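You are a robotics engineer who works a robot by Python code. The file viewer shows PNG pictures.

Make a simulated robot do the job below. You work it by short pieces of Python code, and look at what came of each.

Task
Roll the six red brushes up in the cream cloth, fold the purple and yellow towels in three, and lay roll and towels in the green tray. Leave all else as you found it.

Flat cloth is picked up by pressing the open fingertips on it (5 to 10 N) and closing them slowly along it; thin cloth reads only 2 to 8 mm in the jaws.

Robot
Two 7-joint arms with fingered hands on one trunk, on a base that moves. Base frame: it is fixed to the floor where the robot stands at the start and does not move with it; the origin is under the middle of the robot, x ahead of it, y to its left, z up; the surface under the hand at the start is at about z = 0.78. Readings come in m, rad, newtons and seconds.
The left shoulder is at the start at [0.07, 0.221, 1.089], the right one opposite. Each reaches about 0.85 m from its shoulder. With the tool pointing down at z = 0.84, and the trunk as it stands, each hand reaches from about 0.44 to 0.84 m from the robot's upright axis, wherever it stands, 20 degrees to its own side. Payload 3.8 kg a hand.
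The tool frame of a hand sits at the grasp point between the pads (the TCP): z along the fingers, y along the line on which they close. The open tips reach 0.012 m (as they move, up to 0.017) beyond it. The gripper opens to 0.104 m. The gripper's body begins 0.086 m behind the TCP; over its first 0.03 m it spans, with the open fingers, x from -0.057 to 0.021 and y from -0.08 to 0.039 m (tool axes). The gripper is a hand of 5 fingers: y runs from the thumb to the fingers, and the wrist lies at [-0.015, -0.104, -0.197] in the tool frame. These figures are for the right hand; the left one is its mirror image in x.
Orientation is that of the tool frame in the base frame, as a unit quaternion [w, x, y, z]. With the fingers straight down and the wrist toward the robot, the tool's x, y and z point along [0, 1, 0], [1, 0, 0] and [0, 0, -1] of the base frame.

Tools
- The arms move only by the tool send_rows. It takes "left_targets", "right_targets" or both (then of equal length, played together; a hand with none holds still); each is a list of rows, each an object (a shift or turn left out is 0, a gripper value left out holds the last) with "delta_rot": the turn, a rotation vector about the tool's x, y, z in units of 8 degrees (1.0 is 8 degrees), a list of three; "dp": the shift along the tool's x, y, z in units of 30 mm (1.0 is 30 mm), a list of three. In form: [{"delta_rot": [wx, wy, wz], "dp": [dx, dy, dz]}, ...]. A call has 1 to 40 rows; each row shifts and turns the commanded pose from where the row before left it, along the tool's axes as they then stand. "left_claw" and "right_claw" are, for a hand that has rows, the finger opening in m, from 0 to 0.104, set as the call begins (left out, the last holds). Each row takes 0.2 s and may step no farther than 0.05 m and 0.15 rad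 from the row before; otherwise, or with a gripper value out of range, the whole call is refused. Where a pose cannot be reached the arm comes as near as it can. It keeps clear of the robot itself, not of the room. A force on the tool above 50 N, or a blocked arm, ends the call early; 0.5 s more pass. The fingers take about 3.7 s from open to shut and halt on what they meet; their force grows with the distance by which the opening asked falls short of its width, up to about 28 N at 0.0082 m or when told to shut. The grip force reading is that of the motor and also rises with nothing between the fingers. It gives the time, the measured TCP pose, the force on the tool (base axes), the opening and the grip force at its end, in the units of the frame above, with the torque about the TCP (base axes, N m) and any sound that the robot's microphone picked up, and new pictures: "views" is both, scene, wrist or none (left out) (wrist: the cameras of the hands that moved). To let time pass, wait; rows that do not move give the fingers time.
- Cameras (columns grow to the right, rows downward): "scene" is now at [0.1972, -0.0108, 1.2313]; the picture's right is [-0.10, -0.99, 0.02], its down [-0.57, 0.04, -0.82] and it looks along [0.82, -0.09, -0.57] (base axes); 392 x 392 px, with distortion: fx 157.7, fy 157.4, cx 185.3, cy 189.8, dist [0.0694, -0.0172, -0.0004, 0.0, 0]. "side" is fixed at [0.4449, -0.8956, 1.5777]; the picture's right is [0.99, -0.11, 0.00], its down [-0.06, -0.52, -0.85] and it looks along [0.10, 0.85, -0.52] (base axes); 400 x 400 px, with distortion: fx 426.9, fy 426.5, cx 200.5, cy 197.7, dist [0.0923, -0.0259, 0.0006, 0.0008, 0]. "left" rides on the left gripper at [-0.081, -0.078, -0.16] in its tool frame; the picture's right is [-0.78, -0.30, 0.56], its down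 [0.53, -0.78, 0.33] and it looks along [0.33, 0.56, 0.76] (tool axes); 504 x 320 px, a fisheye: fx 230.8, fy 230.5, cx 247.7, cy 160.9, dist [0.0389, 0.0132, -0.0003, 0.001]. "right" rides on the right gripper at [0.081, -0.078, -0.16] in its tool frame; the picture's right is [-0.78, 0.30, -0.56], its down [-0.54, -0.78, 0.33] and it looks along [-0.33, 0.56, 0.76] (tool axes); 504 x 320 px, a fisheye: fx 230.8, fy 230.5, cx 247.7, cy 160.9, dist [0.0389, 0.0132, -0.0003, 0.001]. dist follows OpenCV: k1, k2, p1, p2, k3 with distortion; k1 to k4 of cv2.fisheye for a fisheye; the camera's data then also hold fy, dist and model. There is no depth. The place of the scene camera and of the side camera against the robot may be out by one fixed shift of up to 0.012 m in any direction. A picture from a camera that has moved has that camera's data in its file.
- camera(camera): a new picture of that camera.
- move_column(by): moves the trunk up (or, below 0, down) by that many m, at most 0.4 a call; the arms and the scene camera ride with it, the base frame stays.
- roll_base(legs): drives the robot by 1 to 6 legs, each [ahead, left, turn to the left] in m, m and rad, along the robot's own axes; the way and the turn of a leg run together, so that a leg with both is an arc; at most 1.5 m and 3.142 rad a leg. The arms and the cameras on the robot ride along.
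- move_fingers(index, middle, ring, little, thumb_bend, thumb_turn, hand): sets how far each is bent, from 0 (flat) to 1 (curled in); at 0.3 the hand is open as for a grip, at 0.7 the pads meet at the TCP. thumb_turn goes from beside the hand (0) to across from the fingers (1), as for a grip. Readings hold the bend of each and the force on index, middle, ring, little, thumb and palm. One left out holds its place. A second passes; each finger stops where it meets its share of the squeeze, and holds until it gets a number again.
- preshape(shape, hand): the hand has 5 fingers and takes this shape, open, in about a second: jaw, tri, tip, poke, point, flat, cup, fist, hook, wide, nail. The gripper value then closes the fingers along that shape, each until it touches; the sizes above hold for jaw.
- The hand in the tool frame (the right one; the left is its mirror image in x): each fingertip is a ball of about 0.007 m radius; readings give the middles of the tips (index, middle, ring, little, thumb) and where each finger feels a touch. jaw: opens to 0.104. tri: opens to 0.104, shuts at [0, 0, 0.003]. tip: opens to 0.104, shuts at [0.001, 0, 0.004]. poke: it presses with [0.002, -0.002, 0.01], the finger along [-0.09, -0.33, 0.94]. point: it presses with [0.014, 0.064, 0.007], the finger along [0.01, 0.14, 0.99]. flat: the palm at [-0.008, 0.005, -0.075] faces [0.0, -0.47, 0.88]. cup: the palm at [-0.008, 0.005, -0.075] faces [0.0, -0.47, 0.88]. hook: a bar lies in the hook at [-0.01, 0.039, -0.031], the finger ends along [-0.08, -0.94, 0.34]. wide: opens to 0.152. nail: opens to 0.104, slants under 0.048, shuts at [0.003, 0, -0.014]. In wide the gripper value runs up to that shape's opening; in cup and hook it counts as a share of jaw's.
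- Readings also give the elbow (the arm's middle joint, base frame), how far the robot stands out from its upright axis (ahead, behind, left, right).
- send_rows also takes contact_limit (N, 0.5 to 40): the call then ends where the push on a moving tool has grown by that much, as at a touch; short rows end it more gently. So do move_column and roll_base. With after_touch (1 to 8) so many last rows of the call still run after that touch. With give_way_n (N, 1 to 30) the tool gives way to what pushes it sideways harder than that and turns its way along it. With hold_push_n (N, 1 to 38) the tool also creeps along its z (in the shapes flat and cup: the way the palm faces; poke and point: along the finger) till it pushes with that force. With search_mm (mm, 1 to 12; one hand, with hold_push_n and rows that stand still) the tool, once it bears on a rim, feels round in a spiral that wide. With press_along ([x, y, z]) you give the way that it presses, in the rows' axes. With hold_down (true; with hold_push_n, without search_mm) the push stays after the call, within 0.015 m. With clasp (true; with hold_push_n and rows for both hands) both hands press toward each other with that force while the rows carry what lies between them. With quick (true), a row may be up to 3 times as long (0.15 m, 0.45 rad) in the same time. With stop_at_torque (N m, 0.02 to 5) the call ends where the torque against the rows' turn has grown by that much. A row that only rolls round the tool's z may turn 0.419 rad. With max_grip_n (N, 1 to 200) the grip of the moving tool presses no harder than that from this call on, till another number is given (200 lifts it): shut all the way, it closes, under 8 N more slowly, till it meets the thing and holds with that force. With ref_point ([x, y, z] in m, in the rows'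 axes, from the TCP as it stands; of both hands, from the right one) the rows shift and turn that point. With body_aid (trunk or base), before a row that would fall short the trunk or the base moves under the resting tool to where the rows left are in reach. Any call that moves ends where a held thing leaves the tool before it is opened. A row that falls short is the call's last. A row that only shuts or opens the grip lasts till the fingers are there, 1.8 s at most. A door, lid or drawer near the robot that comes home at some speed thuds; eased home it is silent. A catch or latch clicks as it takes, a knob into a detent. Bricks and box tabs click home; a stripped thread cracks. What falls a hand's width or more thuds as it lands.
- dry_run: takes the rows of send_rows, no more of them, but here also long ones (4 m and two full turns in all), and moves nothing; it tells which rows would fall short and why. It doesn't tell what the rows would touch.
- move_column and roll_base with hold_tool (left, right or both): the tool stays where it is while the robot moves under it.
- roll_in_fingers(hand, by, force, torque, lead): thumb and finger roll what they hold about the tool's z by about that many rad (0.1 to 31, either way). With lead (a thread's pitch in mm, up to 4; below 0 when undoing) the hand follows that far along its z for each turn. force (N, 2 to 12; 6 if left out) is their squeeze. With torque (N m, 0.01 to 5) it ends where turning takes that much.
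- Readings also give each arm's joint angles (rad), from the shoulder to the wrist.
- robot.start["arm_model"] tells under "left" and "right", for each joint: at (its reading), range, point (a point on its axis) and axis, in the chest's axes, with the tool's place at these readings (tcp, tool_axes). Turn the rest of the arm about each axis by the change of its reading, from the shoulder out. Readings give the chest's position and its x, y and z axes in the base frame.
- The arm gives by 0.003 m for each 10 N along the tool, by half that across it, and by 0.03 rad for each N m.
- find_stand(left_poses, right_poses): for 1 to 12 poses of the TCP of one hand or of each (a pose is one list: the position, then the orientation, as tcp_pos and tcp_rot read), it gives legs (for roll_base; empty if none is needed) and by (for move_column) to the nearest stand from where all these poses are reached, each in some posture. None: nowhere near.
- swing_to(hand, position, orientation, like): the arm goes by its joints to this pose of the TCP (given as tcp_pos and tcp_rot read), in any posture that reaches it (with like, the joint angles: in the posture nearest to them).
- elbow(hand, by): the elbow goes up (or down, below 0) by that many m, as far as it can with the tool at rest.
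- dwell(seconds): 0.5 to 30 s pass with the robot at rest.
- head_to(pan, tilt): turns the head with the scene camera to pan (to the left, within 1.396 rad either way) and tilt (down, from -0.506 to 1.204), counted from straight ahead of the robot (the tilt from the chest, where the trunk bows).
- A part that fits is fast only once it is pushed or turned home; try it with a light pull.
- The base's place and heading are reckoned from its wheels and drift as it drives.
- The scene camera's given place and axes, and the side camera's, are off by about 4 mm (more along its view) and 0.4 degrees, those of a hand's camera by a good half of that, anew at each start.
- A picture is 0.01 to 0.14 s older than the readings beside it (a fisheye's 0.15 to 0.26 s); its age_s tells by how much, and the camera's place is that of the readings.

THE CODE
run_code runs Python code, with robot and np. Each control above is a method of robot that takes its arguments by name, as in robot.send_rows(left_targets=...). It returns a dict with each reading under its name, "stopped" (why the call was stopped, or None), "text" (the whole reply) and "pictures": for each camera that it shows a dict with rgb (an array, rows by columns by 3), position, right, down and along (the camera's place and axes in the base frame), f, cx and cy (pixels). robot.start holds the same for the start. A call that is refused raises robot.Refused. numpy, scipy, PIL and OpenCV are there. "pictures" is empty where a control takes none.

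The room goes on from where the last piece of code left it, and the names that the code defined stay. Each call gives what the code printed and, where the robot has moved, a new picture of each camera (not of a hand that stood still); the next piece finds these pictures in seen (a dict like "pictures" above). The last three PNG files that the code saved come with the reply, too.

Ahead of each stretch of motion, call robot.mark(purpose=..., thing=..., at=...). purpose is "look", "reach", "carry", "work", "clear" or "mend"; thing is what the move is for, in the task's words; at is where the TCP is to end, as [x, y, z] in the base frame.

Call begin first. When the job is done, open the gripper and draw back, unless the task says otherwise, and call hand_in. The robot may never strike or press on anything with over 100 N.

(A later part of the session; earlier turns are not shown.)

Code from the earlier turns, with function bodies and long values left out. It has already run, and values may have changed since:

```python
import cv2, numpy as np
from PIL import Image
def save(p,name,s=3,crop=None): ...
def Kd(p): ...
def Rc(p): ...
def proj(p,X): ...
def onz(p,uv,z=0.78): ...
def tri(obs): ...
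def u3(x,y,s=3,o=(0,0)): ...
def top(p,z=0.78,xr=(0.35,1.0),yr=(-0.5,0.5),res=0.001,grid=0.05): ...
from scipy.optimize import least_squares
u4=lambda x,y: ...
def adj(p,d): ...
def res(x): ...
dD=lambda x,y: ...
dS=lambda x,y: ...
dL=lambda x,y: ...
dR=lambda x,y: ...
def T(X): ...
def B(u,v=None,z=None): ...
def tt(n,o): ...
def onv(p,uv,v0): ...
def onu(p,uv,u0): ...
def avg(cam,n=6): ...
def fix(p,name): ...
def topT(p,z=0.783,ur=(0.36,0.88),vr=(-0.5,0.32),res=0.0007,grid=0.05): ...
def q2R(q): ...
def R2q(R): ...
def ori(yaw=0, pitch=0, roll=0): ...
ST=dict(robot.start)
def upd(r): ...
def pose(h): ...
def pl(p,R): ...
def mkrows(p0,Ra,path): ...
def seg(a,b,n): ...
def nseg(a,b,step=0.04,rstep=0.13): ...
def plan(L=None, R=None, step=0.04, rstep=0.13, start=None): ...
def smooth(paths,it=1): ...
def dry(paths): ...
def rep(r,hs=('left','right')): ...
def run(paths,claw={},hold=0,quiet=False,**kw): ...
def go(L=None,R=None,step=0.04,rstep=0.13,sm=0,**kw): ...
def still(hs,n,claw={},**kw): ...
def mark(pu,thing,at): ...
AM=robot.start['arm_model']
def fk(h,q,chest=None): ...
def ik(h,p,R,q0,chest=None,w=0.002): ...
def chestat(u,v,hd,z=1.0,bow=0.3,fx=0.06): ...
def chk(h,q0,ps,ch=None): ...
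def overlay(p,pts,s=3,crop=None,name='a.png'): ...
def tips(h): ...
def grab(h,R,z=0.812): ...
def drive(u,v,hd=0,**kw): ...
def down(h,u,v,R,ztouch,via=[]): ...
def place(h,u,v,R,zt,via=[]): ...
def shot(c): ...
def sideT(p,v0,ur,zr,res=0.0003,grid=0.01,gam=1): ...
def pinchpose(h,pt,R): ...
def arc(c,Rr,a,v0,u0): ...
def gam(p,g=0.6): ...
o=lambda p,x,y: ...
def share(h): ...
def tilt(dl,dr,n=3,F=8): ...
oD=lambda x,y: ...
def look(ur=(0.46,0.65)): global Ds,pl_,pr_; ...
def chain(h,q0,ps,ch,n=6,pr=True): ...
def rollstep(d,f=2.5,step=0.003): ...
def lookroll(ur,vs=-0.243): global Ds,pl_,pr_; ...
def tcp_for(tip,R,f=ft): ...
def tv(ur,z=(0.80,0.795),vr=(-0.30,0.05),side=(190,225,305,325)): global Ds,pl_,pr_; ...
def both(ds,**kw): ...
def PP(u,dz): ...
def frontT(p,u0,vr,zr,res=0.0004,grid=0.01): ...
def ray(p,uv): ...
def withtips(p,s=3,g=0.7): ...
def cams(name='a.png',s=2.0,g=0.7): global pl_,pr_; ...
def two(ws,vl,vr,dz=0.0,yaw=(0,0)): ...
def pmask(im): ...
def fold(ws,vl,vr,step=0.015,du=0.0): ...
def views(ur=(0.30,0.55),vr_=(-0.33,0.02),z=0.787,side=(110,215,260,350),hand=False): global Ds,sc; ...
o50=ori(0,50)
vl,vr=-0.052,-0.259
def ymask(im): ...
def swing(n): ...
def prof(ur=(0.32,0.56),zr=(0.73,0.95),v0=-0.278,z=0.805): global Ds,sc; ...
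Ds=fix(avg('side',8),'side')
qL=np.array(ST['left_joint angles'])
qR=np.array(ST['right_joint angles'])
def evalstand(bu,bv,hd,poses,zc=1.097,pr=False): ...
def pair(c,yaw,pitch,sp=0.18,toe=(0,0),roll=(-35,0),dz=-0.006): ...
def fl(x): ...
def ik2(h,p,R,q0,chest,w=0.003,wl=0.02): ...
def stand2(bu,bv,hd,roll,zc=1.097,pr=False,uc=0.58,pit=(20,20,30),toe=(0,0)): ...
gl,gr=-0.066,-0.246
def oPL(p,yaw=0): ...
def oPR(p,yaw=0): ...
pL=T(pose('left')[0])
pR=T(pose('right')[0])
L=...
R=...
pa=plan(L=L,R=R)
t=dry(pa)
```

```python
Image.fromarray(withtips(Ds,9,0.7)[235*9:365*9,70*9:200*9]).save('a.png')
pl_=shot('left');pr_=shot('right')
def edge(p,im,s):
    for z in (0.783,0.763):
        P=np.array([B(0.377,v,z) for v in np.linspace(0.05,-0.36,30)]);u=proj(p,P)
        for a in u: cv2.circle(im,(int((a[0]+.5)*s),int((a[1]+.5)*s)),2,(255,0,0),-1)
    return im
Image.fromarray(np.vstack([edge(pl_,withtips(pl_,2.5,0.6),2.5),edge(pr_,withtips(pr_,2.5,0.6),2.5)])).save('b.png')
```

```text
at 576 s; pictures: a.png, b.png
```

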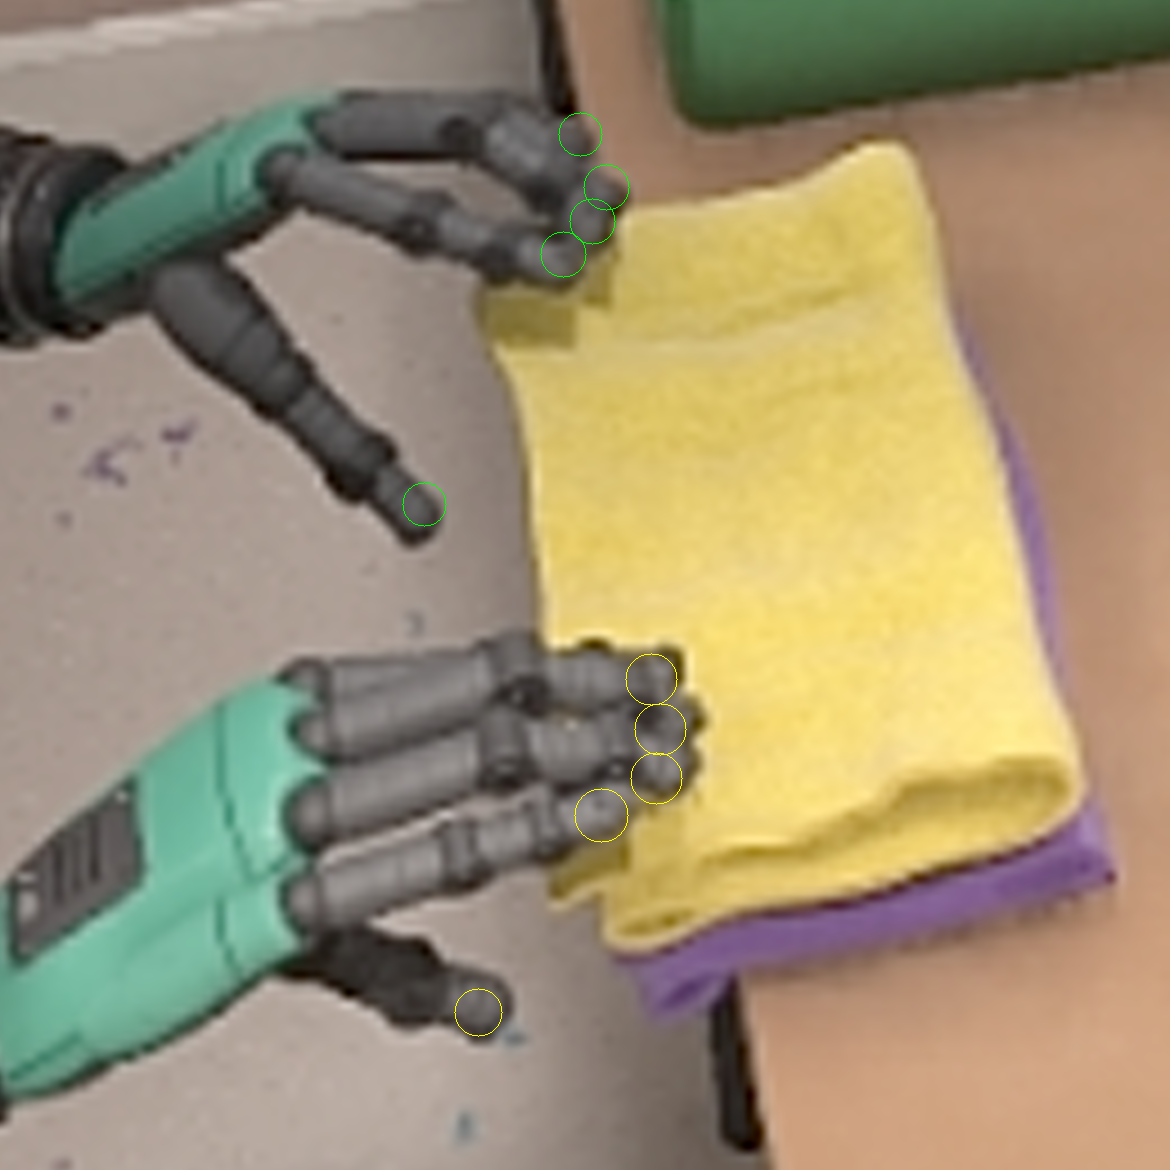

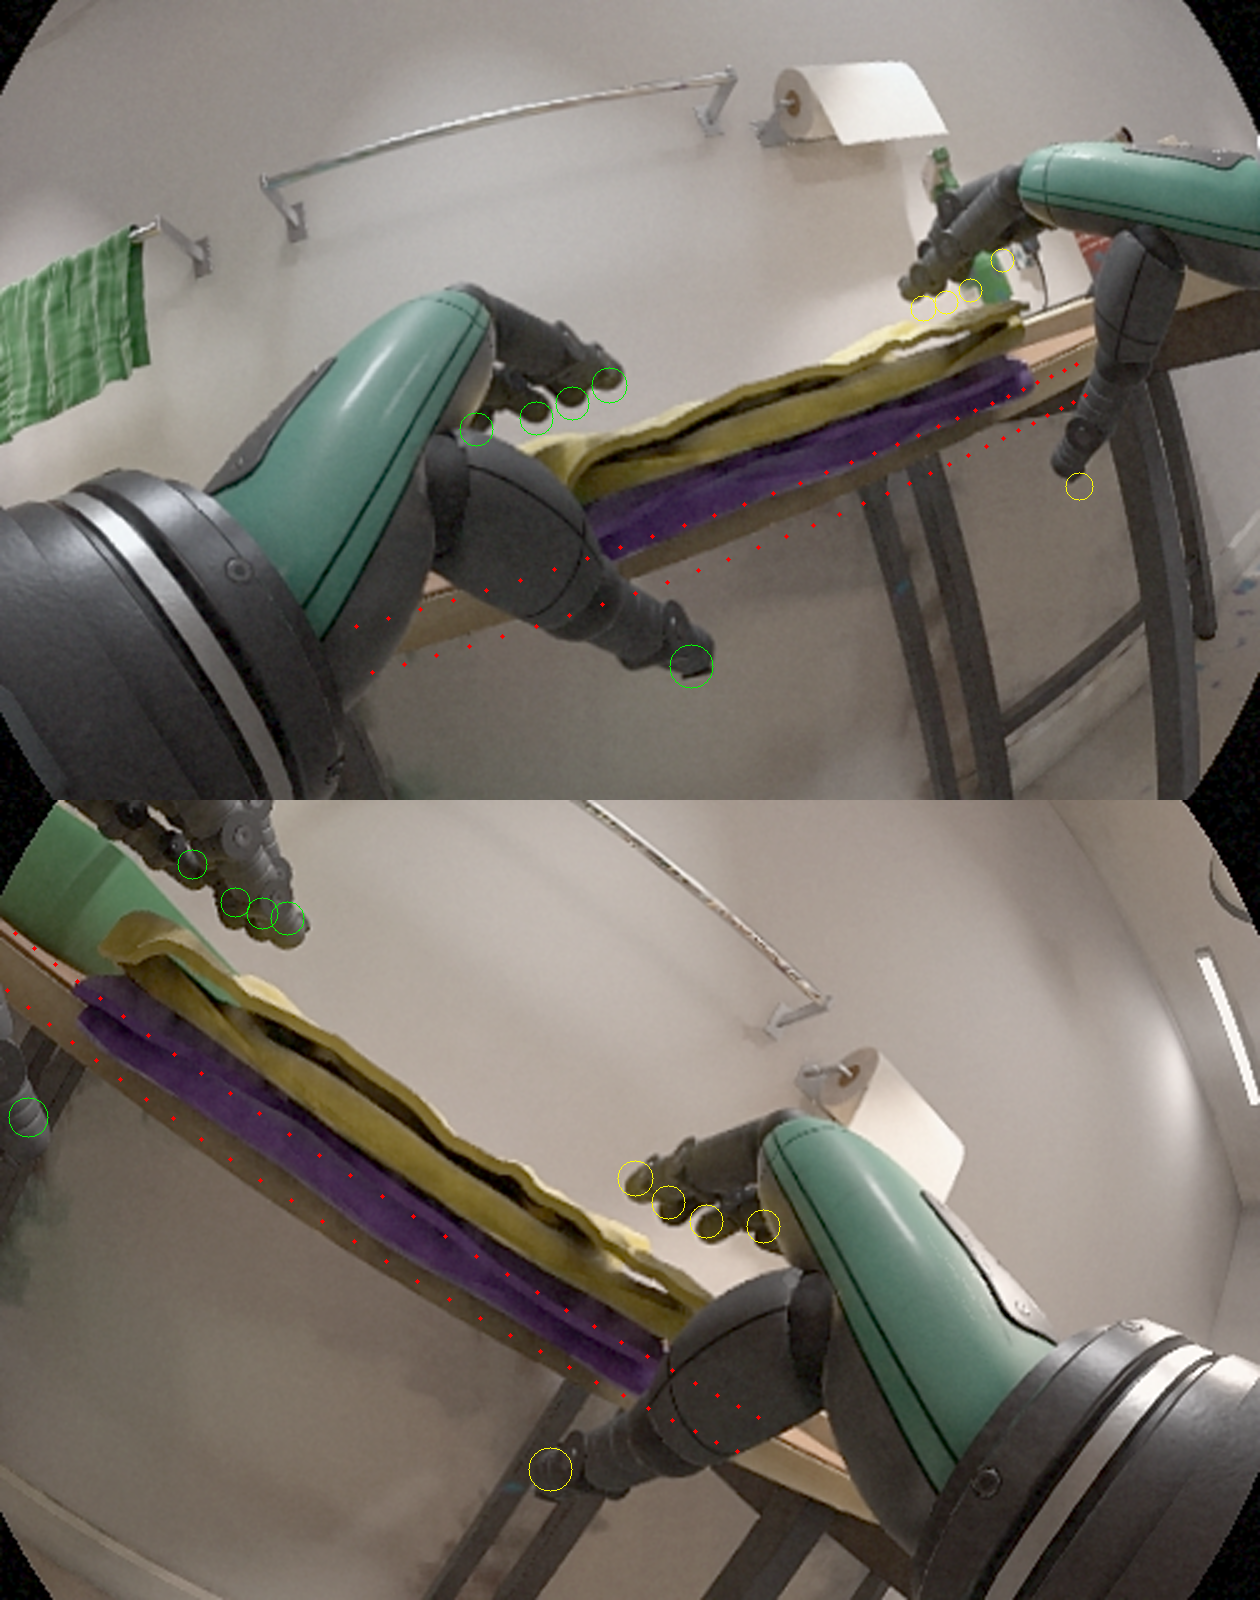

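```python
ch0=(np.array(ST['chest position']),np.array(ST['chest axes']).T)
q=chain('right',ST['right_joint angles'],[((0.370,gr,0.788),oPR(78))],ch0);chain('left',ST['left_joint angles'],[((0.373,gl,0.799),oPL(78))],ch0)
ez=fk('right',q,ch0)[2][3][2]
pa=plan(L=[((0.345,gl,0.799),oPL(76),0.01),((0.373,gl,0.799),oPL(78),0.008)],R=[((0.343,gr,0.788),oPR(76),0.01),((0.370,gr,0.788),oPR(78),0.008)]);t=dry(pa);print(ez,len(pa['left']),t[:100])
if t.startswith('every') and ez>0.925:
    r=run(pa);print('elbows',T(ST['left_elbow']),T(ST['right_elbow']))
    for h in ('left','right'): print(np.round([T(x) for x in tips(h)],4))
    cams('c.png',2.5,0.6);Ds=fix(avg('side',4),'side');save(gam(Ds,0.7),'a.png',9,(80,235,210,365))
```

```text
r [ 0.37  -0.246  0.788] [ 1.26  0.54 -2.06  1.57 -1.07 -1.66  2.29] 0.0 0.0 elb [ 0.08 -0.5   0.95] wr [ 0.16 -0.27  0.73]
l [ 0.373 -0.066  0.799] [ 0.95  0.77 -1.53  1.47 -1.87 -1.06  2.97] 0.0 0.0 elb [0.01 0.25 0.92] wr [0.2  0.06 0.73]
0.9465060279113691 6 every row is in reach
left fingertips at the last pose, as now bent (base frame): [[0.391, -0.026, 0
left T [ 0.373 -0.067  0.799] F [ 0.6 -0.1  0.2] gap 0.0957 gf 0.1 ff [0.0, 0.0, 0.0, 0.1, 0.0, 0.0]
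right T [ 0.37  -0.246  0.788] F [ 0.8 -0.4  0.2] gap 0.0959 gf 0.1 ff [0.0, 0.0, 0.0, 0.0, 0.1, 0.0]
t 577.7 stopped None ["left joints allow a turn about the tool's z of: [3.84, -0.349]", "right joints allow a turn about the tool's z of: [2.269, -5.236]", 'stops so far: 1']
elbows [0.013 0.254 0.924] [ 0.078 -0.502  0.946]
[[ 0.384 -0.076  0.85 ]
 [ 0.394 -0.062  0.851]
 [ 0.4   -0.047  0.851]
 [ 0.395 -0.023  0.851]
 [ 0.363 -0.067  0.744]]
[[ 0.386 -0.239  0.84 ]
 [ 0.386 -0.256  0.84 ]
 [ 0.383 -0.273  0.841]
 [ 0.366 -0.289  0.846]
 [ 0.361 -0.247  0.732]]
at 578 s; pictures: scene, right, left, side, c.png, a.png
```

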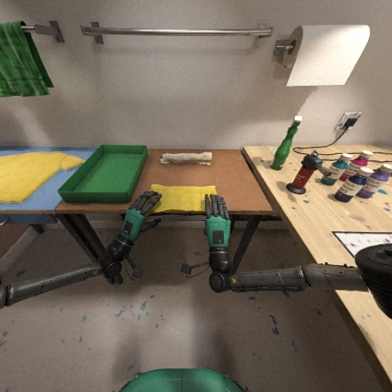

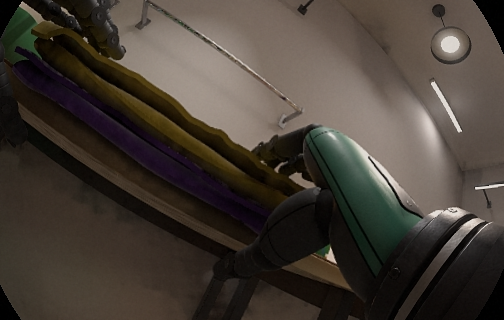

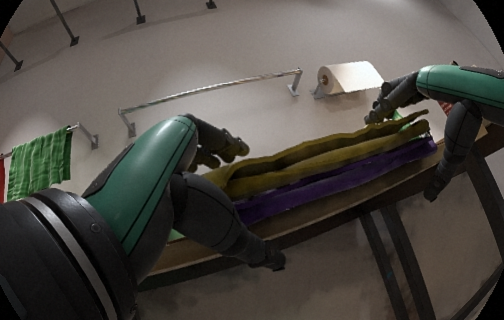

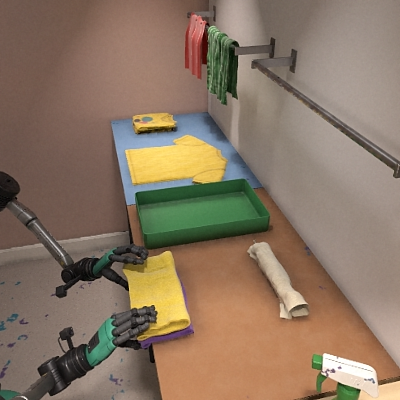

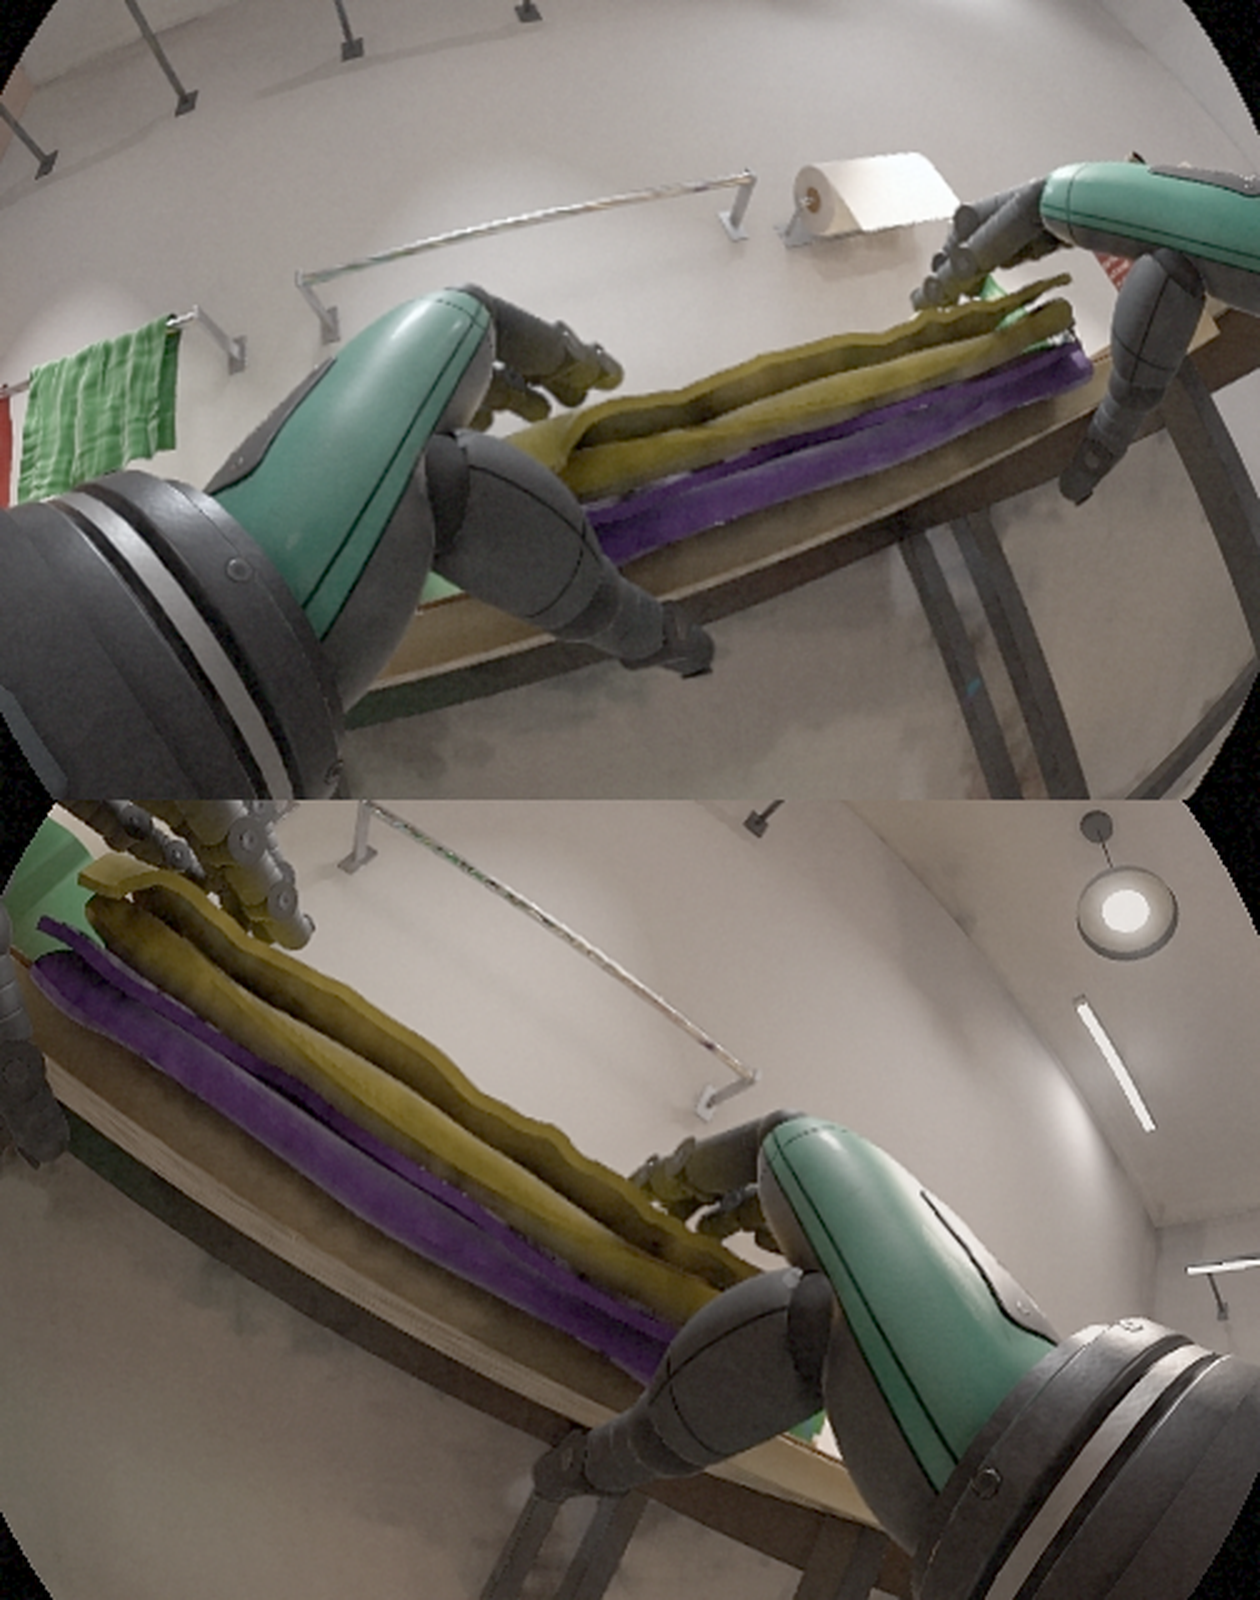

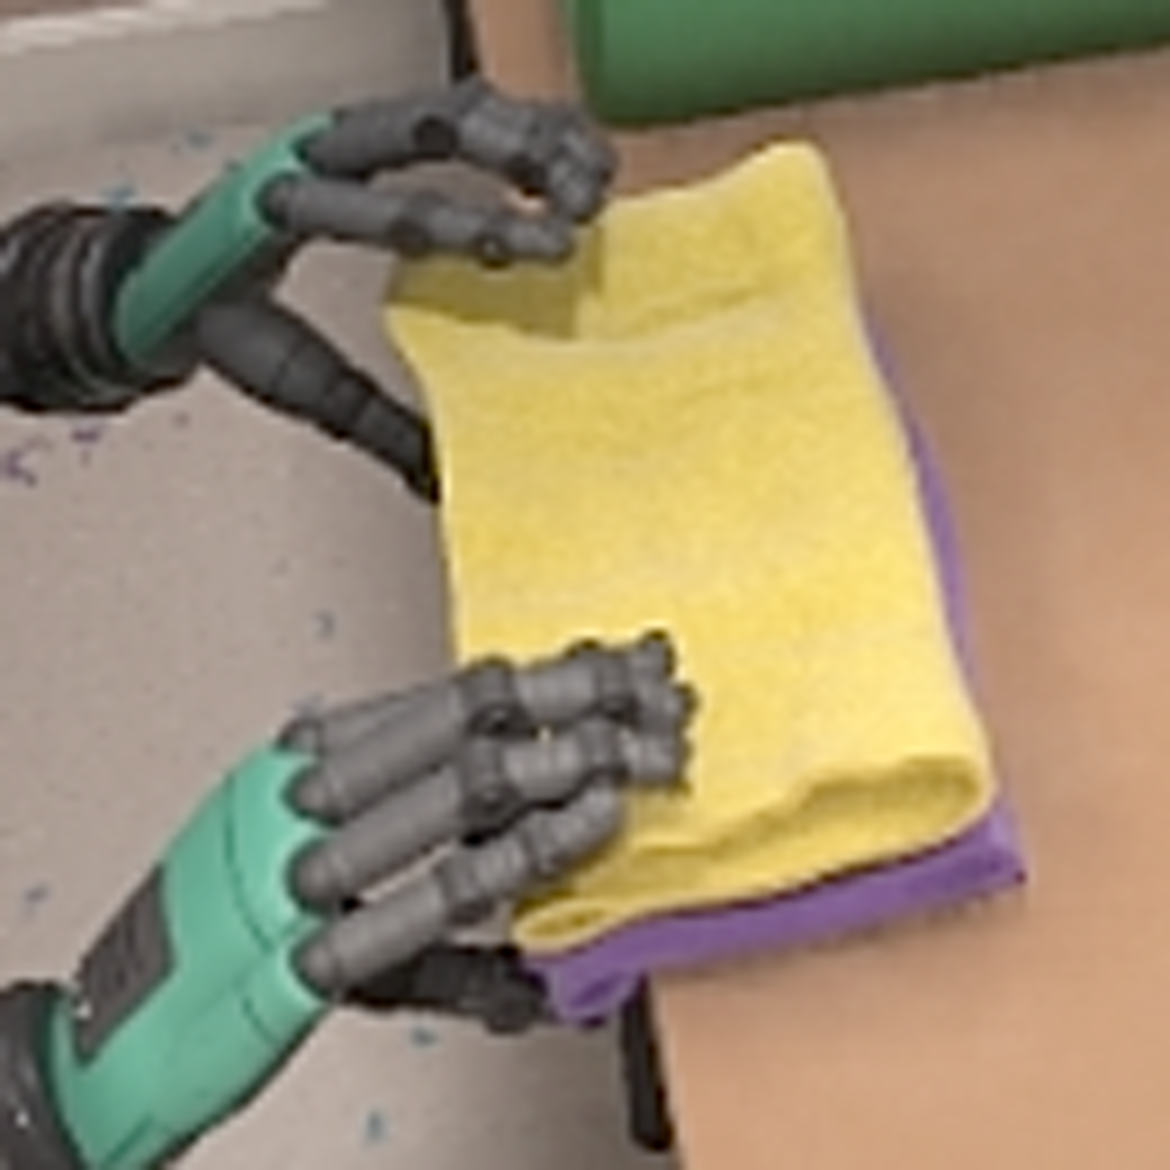

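```python
pa={'left':[],'right':[]}
ks=[0,5,9,13];zz=[0.791,0.808,0.816,0.814];pp=[78,72,65,62];uu=[0,0.003,0.005,0.004]
for k in range(1,14):
    z=np.interp(k,ks,zz);p_=np.interp(k,ks,pp);du=np.interp(k,ks,uu)
    pa['left'].append((B(0.373+du,gl,z+0.008),oPL(p_)));pa['right'].append((B(0.370+du,gr,z-0.003),oPR(p_)))
r=run(pa,claw={'left':0.0,'right':0.0},hold=4,max_grip_n=14)
for h in ('left','right'): print(np.round([T(x) for x in tips(h)],4))
cams('c.png',2.5,0.6);Ds=fix(avg('side',4),'side');save(gam(Ds,0.7),'a.png',9,(80,235,210,365))
```

```text
left T [ 0.377 -0.066  0.822] F [ 1.3 -0.3  0.5] gap 0.0334 gf 0.0 ff [0.0, 0.1, 0.0, 0.1, 0.1, 0.1]
right T [ 0.373 -0.246  0.811] F [ 1.2 -0.4  1.4] gap 0.0039 gf 1.5 ff [0.0, 0.0, 0.0, 0.0, 0.0, 0.1]
t 581.6 stopped None ["left joints allow a turn about the tool's z of: [2.269, -3.665]", "right joints allow a turn about the tool's z of: [2.618, -1.92]", 'stops so far: 1']
[[ 0.401 -0.075  0.866]
 [ 0.391 -0.059  0.825]
 [ 0.397 -0.042  0.822]
 [ 0.396 -0.023  0.824]
 [ 0.37  -0.067  0.8  ]]
[[ 0.382 -0.24   0.815]
 [ 0.383 -0.257  0.813]
 [ 0.376 -0.274  0.812]
 [ 0.366 -0.289  0.818]
 [ 0.366 -0.246  0.789]]
at 584 s; pictures: scene, right, left, side, c.png, a.png
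```

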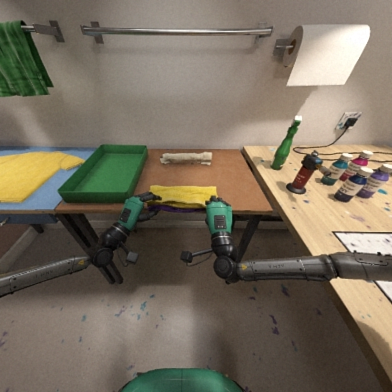

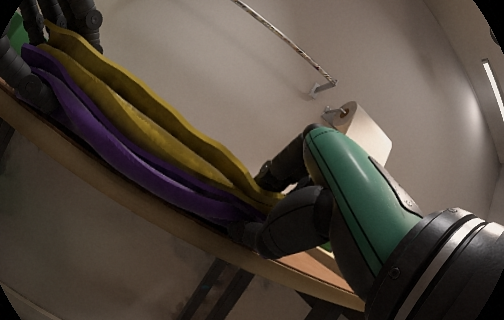

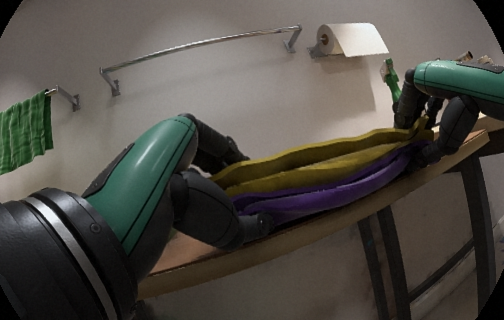

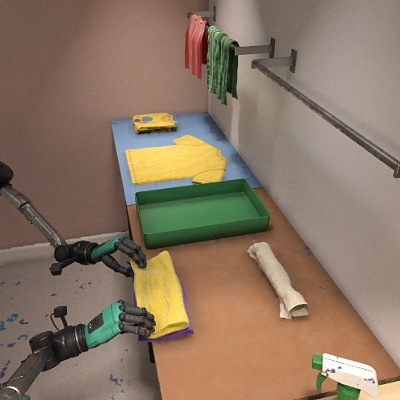

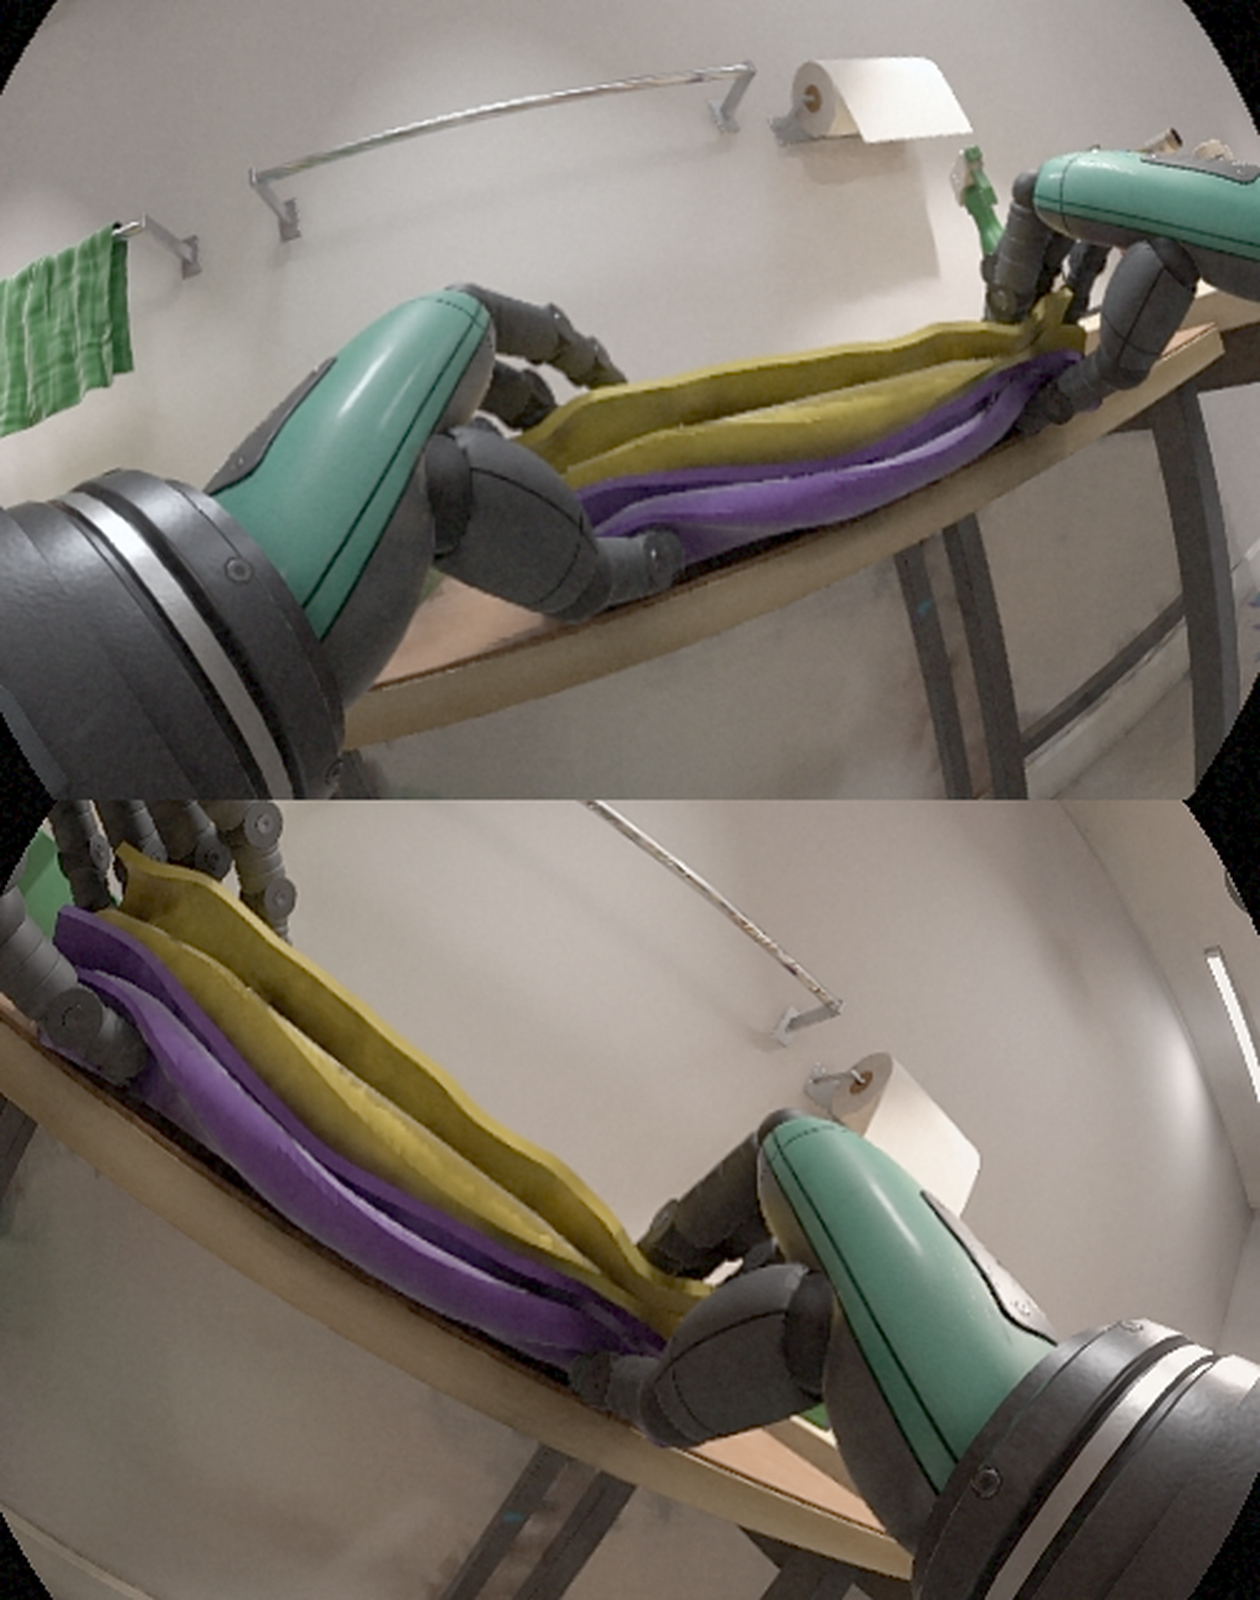

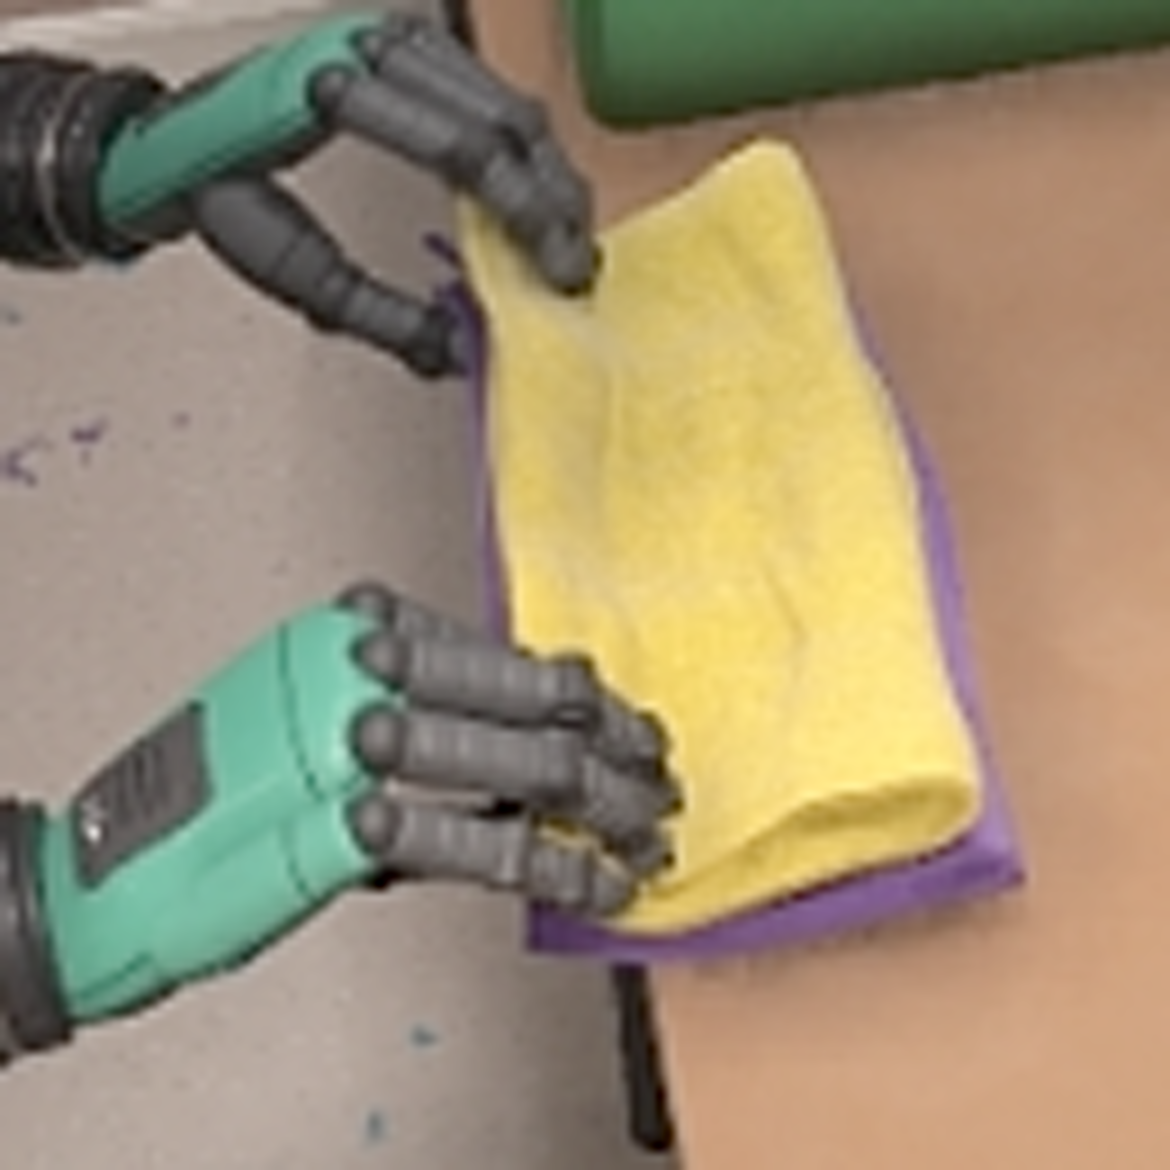

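```python
r=still(['left','right'],3,claw={'left':0.0,'right':0.0},max_grip_n=14)
for h in ('left','right'): print(ST[h+'_bend'],ST.get(h+'_touch'));print(np.round([T(x) for x in tips(h)],4))
cams('c.png',2.5,0.6);Ds=fix(avg('side',4),'side');save(gam(Ds,0.7),'a.png',9,(80,235,210,365))
```

```text
left T [ 0.377 -0.066  0.822] F [ 1.5 -0.4  1.4] gap 0.0007 gf 14.2 ff [0.0, 0.0, 0.1, 0.0, 0.0, 0.1]
right T [ 0.373 -0.246  0.811] F [ 1.4 -0.3  1.2] gap 0.0 gf 13.6 ff [0.0, 0.0, 0.0, 0.0, 0.1, 0.0]
t 586.2 stopped None ["left joints allow a turn about the tool's z of: [2.269, -3.665]", "right joints allow a turn about the tool's z of: [2.618, -1.92]", 'stops so far: 1']
[0.67, 0.7, 0.71, 0.72, 0.63, 1.0] [[-0.0074, 0.0298, 0.0017], [0.0099, 0.0248, 0.0029], None, None, [-0.0025, -0.0334, -0.0018]]
[[ 0.379 -0.075  0.827]
 [ 0.389 -0.061  0.82 ]
 [ 0.394 -0.044  0.816]
 [ 0.392 -0.024  0.819]
 [ 0.369 -0.068  0.8  ]]
[0.67, 0.7, 0.71, 0.72, 0.66, 1.0] [[0.0073, 0.0189, 0.0027], [-0.0091, 0.0159, 0.003], None, None, [0.0015, -0.0274, -0.0029]]
[[ 0.381 -0.242  0.814]
 [ 0.381 -0.257  0.812]
 [ 0.376 -0.274  0.812]
 [ 0.366 -0.289  0.818]
 [ 0.366 -0.248  0.791]]
at 586 s; pictures: scene, left, side, c.png, a.png
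```

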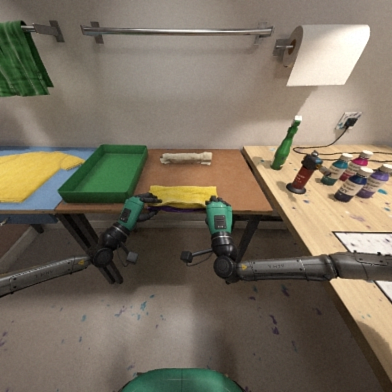

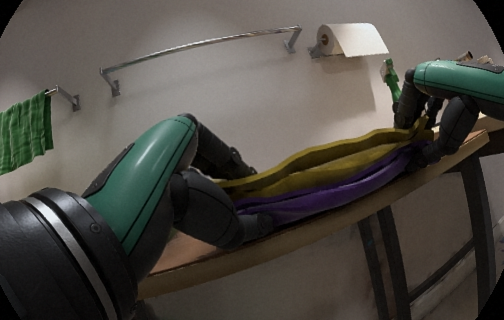

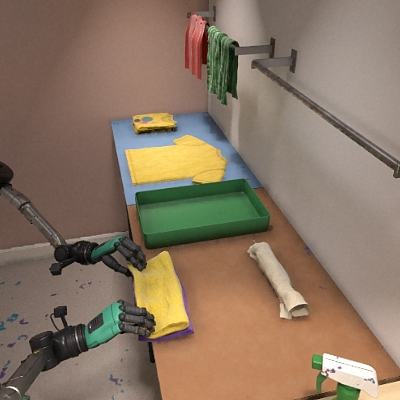

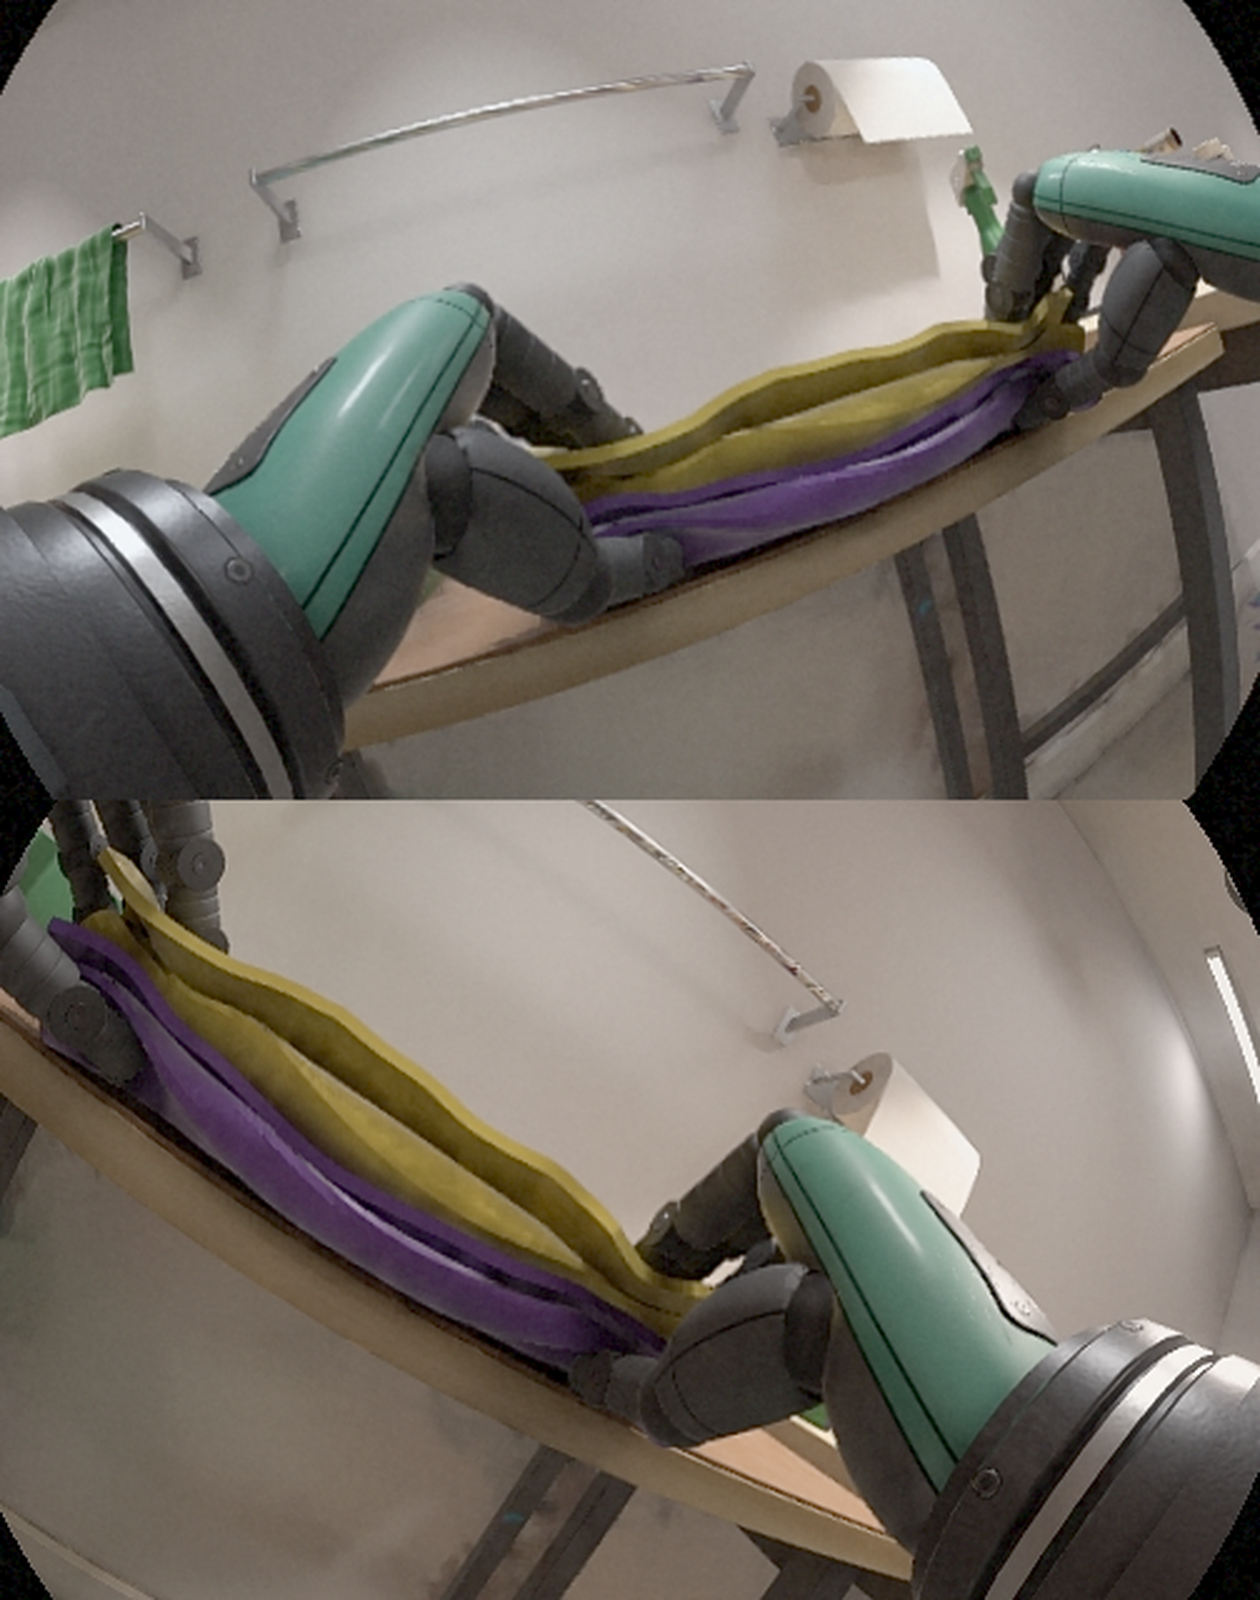

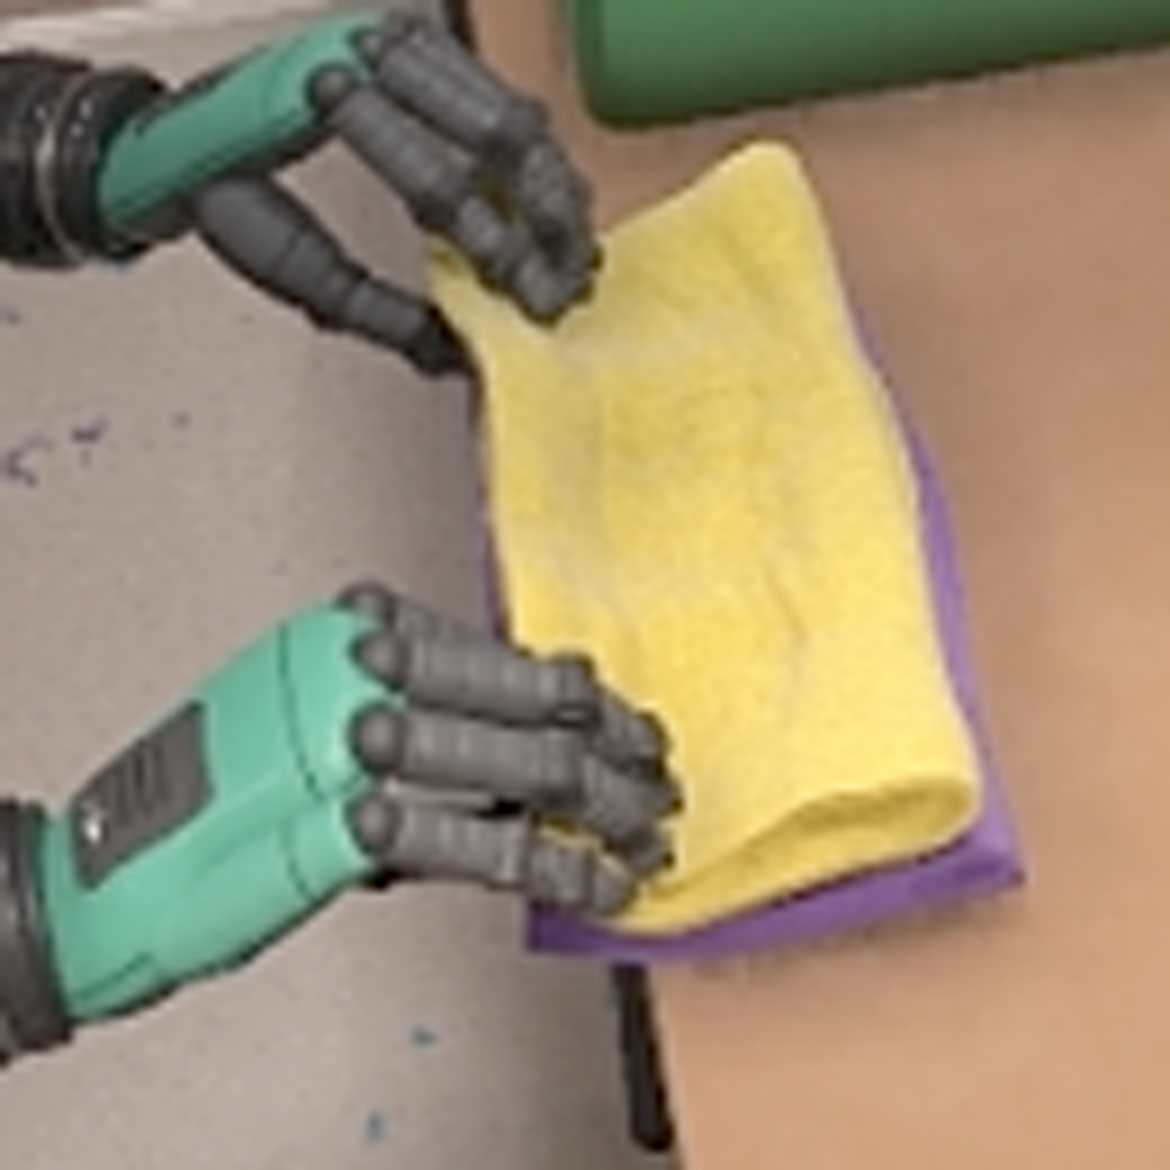

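```python
mark('carry','the folded towels',(0.59,0.155,0.83))
def lift(ws,step=0.012): return dict(L=[((w[0]+0.002,gl,w[1]+0.007),oPL(w[2]),step) for w in ws],R=[((w[0]-0.002,gr,w[1]-0.003),oPR(w[2]),step) for w in ws])
r=go(**lift([(0.378,0.83,58),(0.392,0.862,47),(0.412,0.888,37)]))
print('elbows',T(ST['left_elbow']),T(ST['right_elbow']))
cams('c.png',2.5,0.6);Ds=fix(avg('side',4),'side');save(gam(Ds,0.7),'a.png',8,(80,205,220,365))
```

```text
left T [ 0.414 -0.065  0.894] F [ 0.8 -0.9 -0.6] gap 0.0 gf 14.4 ff [0.0, 0.0, 0.0, 0.0, 0.0, 0.1]
right T [ 0.411 -0.245  0.885] F [ 0.7  0.  -0.4] gap 0.0 gf 13.7 ff [0.0, 0.0, 0.0, 0.0, 0.0, 0.1]
t 588.3 stopped None ["left joints allow a turn about the tool's z of: [5.585, -2.618]", "right joints allow a turn about the tool's z of: [1.745, -1.396]", 'stops so far: 1']
elbows [0.028 0.301 1.039] [ 0.083 -0.559  1.063]
at 589 s; pictures: scene, right, left, side, c.png, a.png
```

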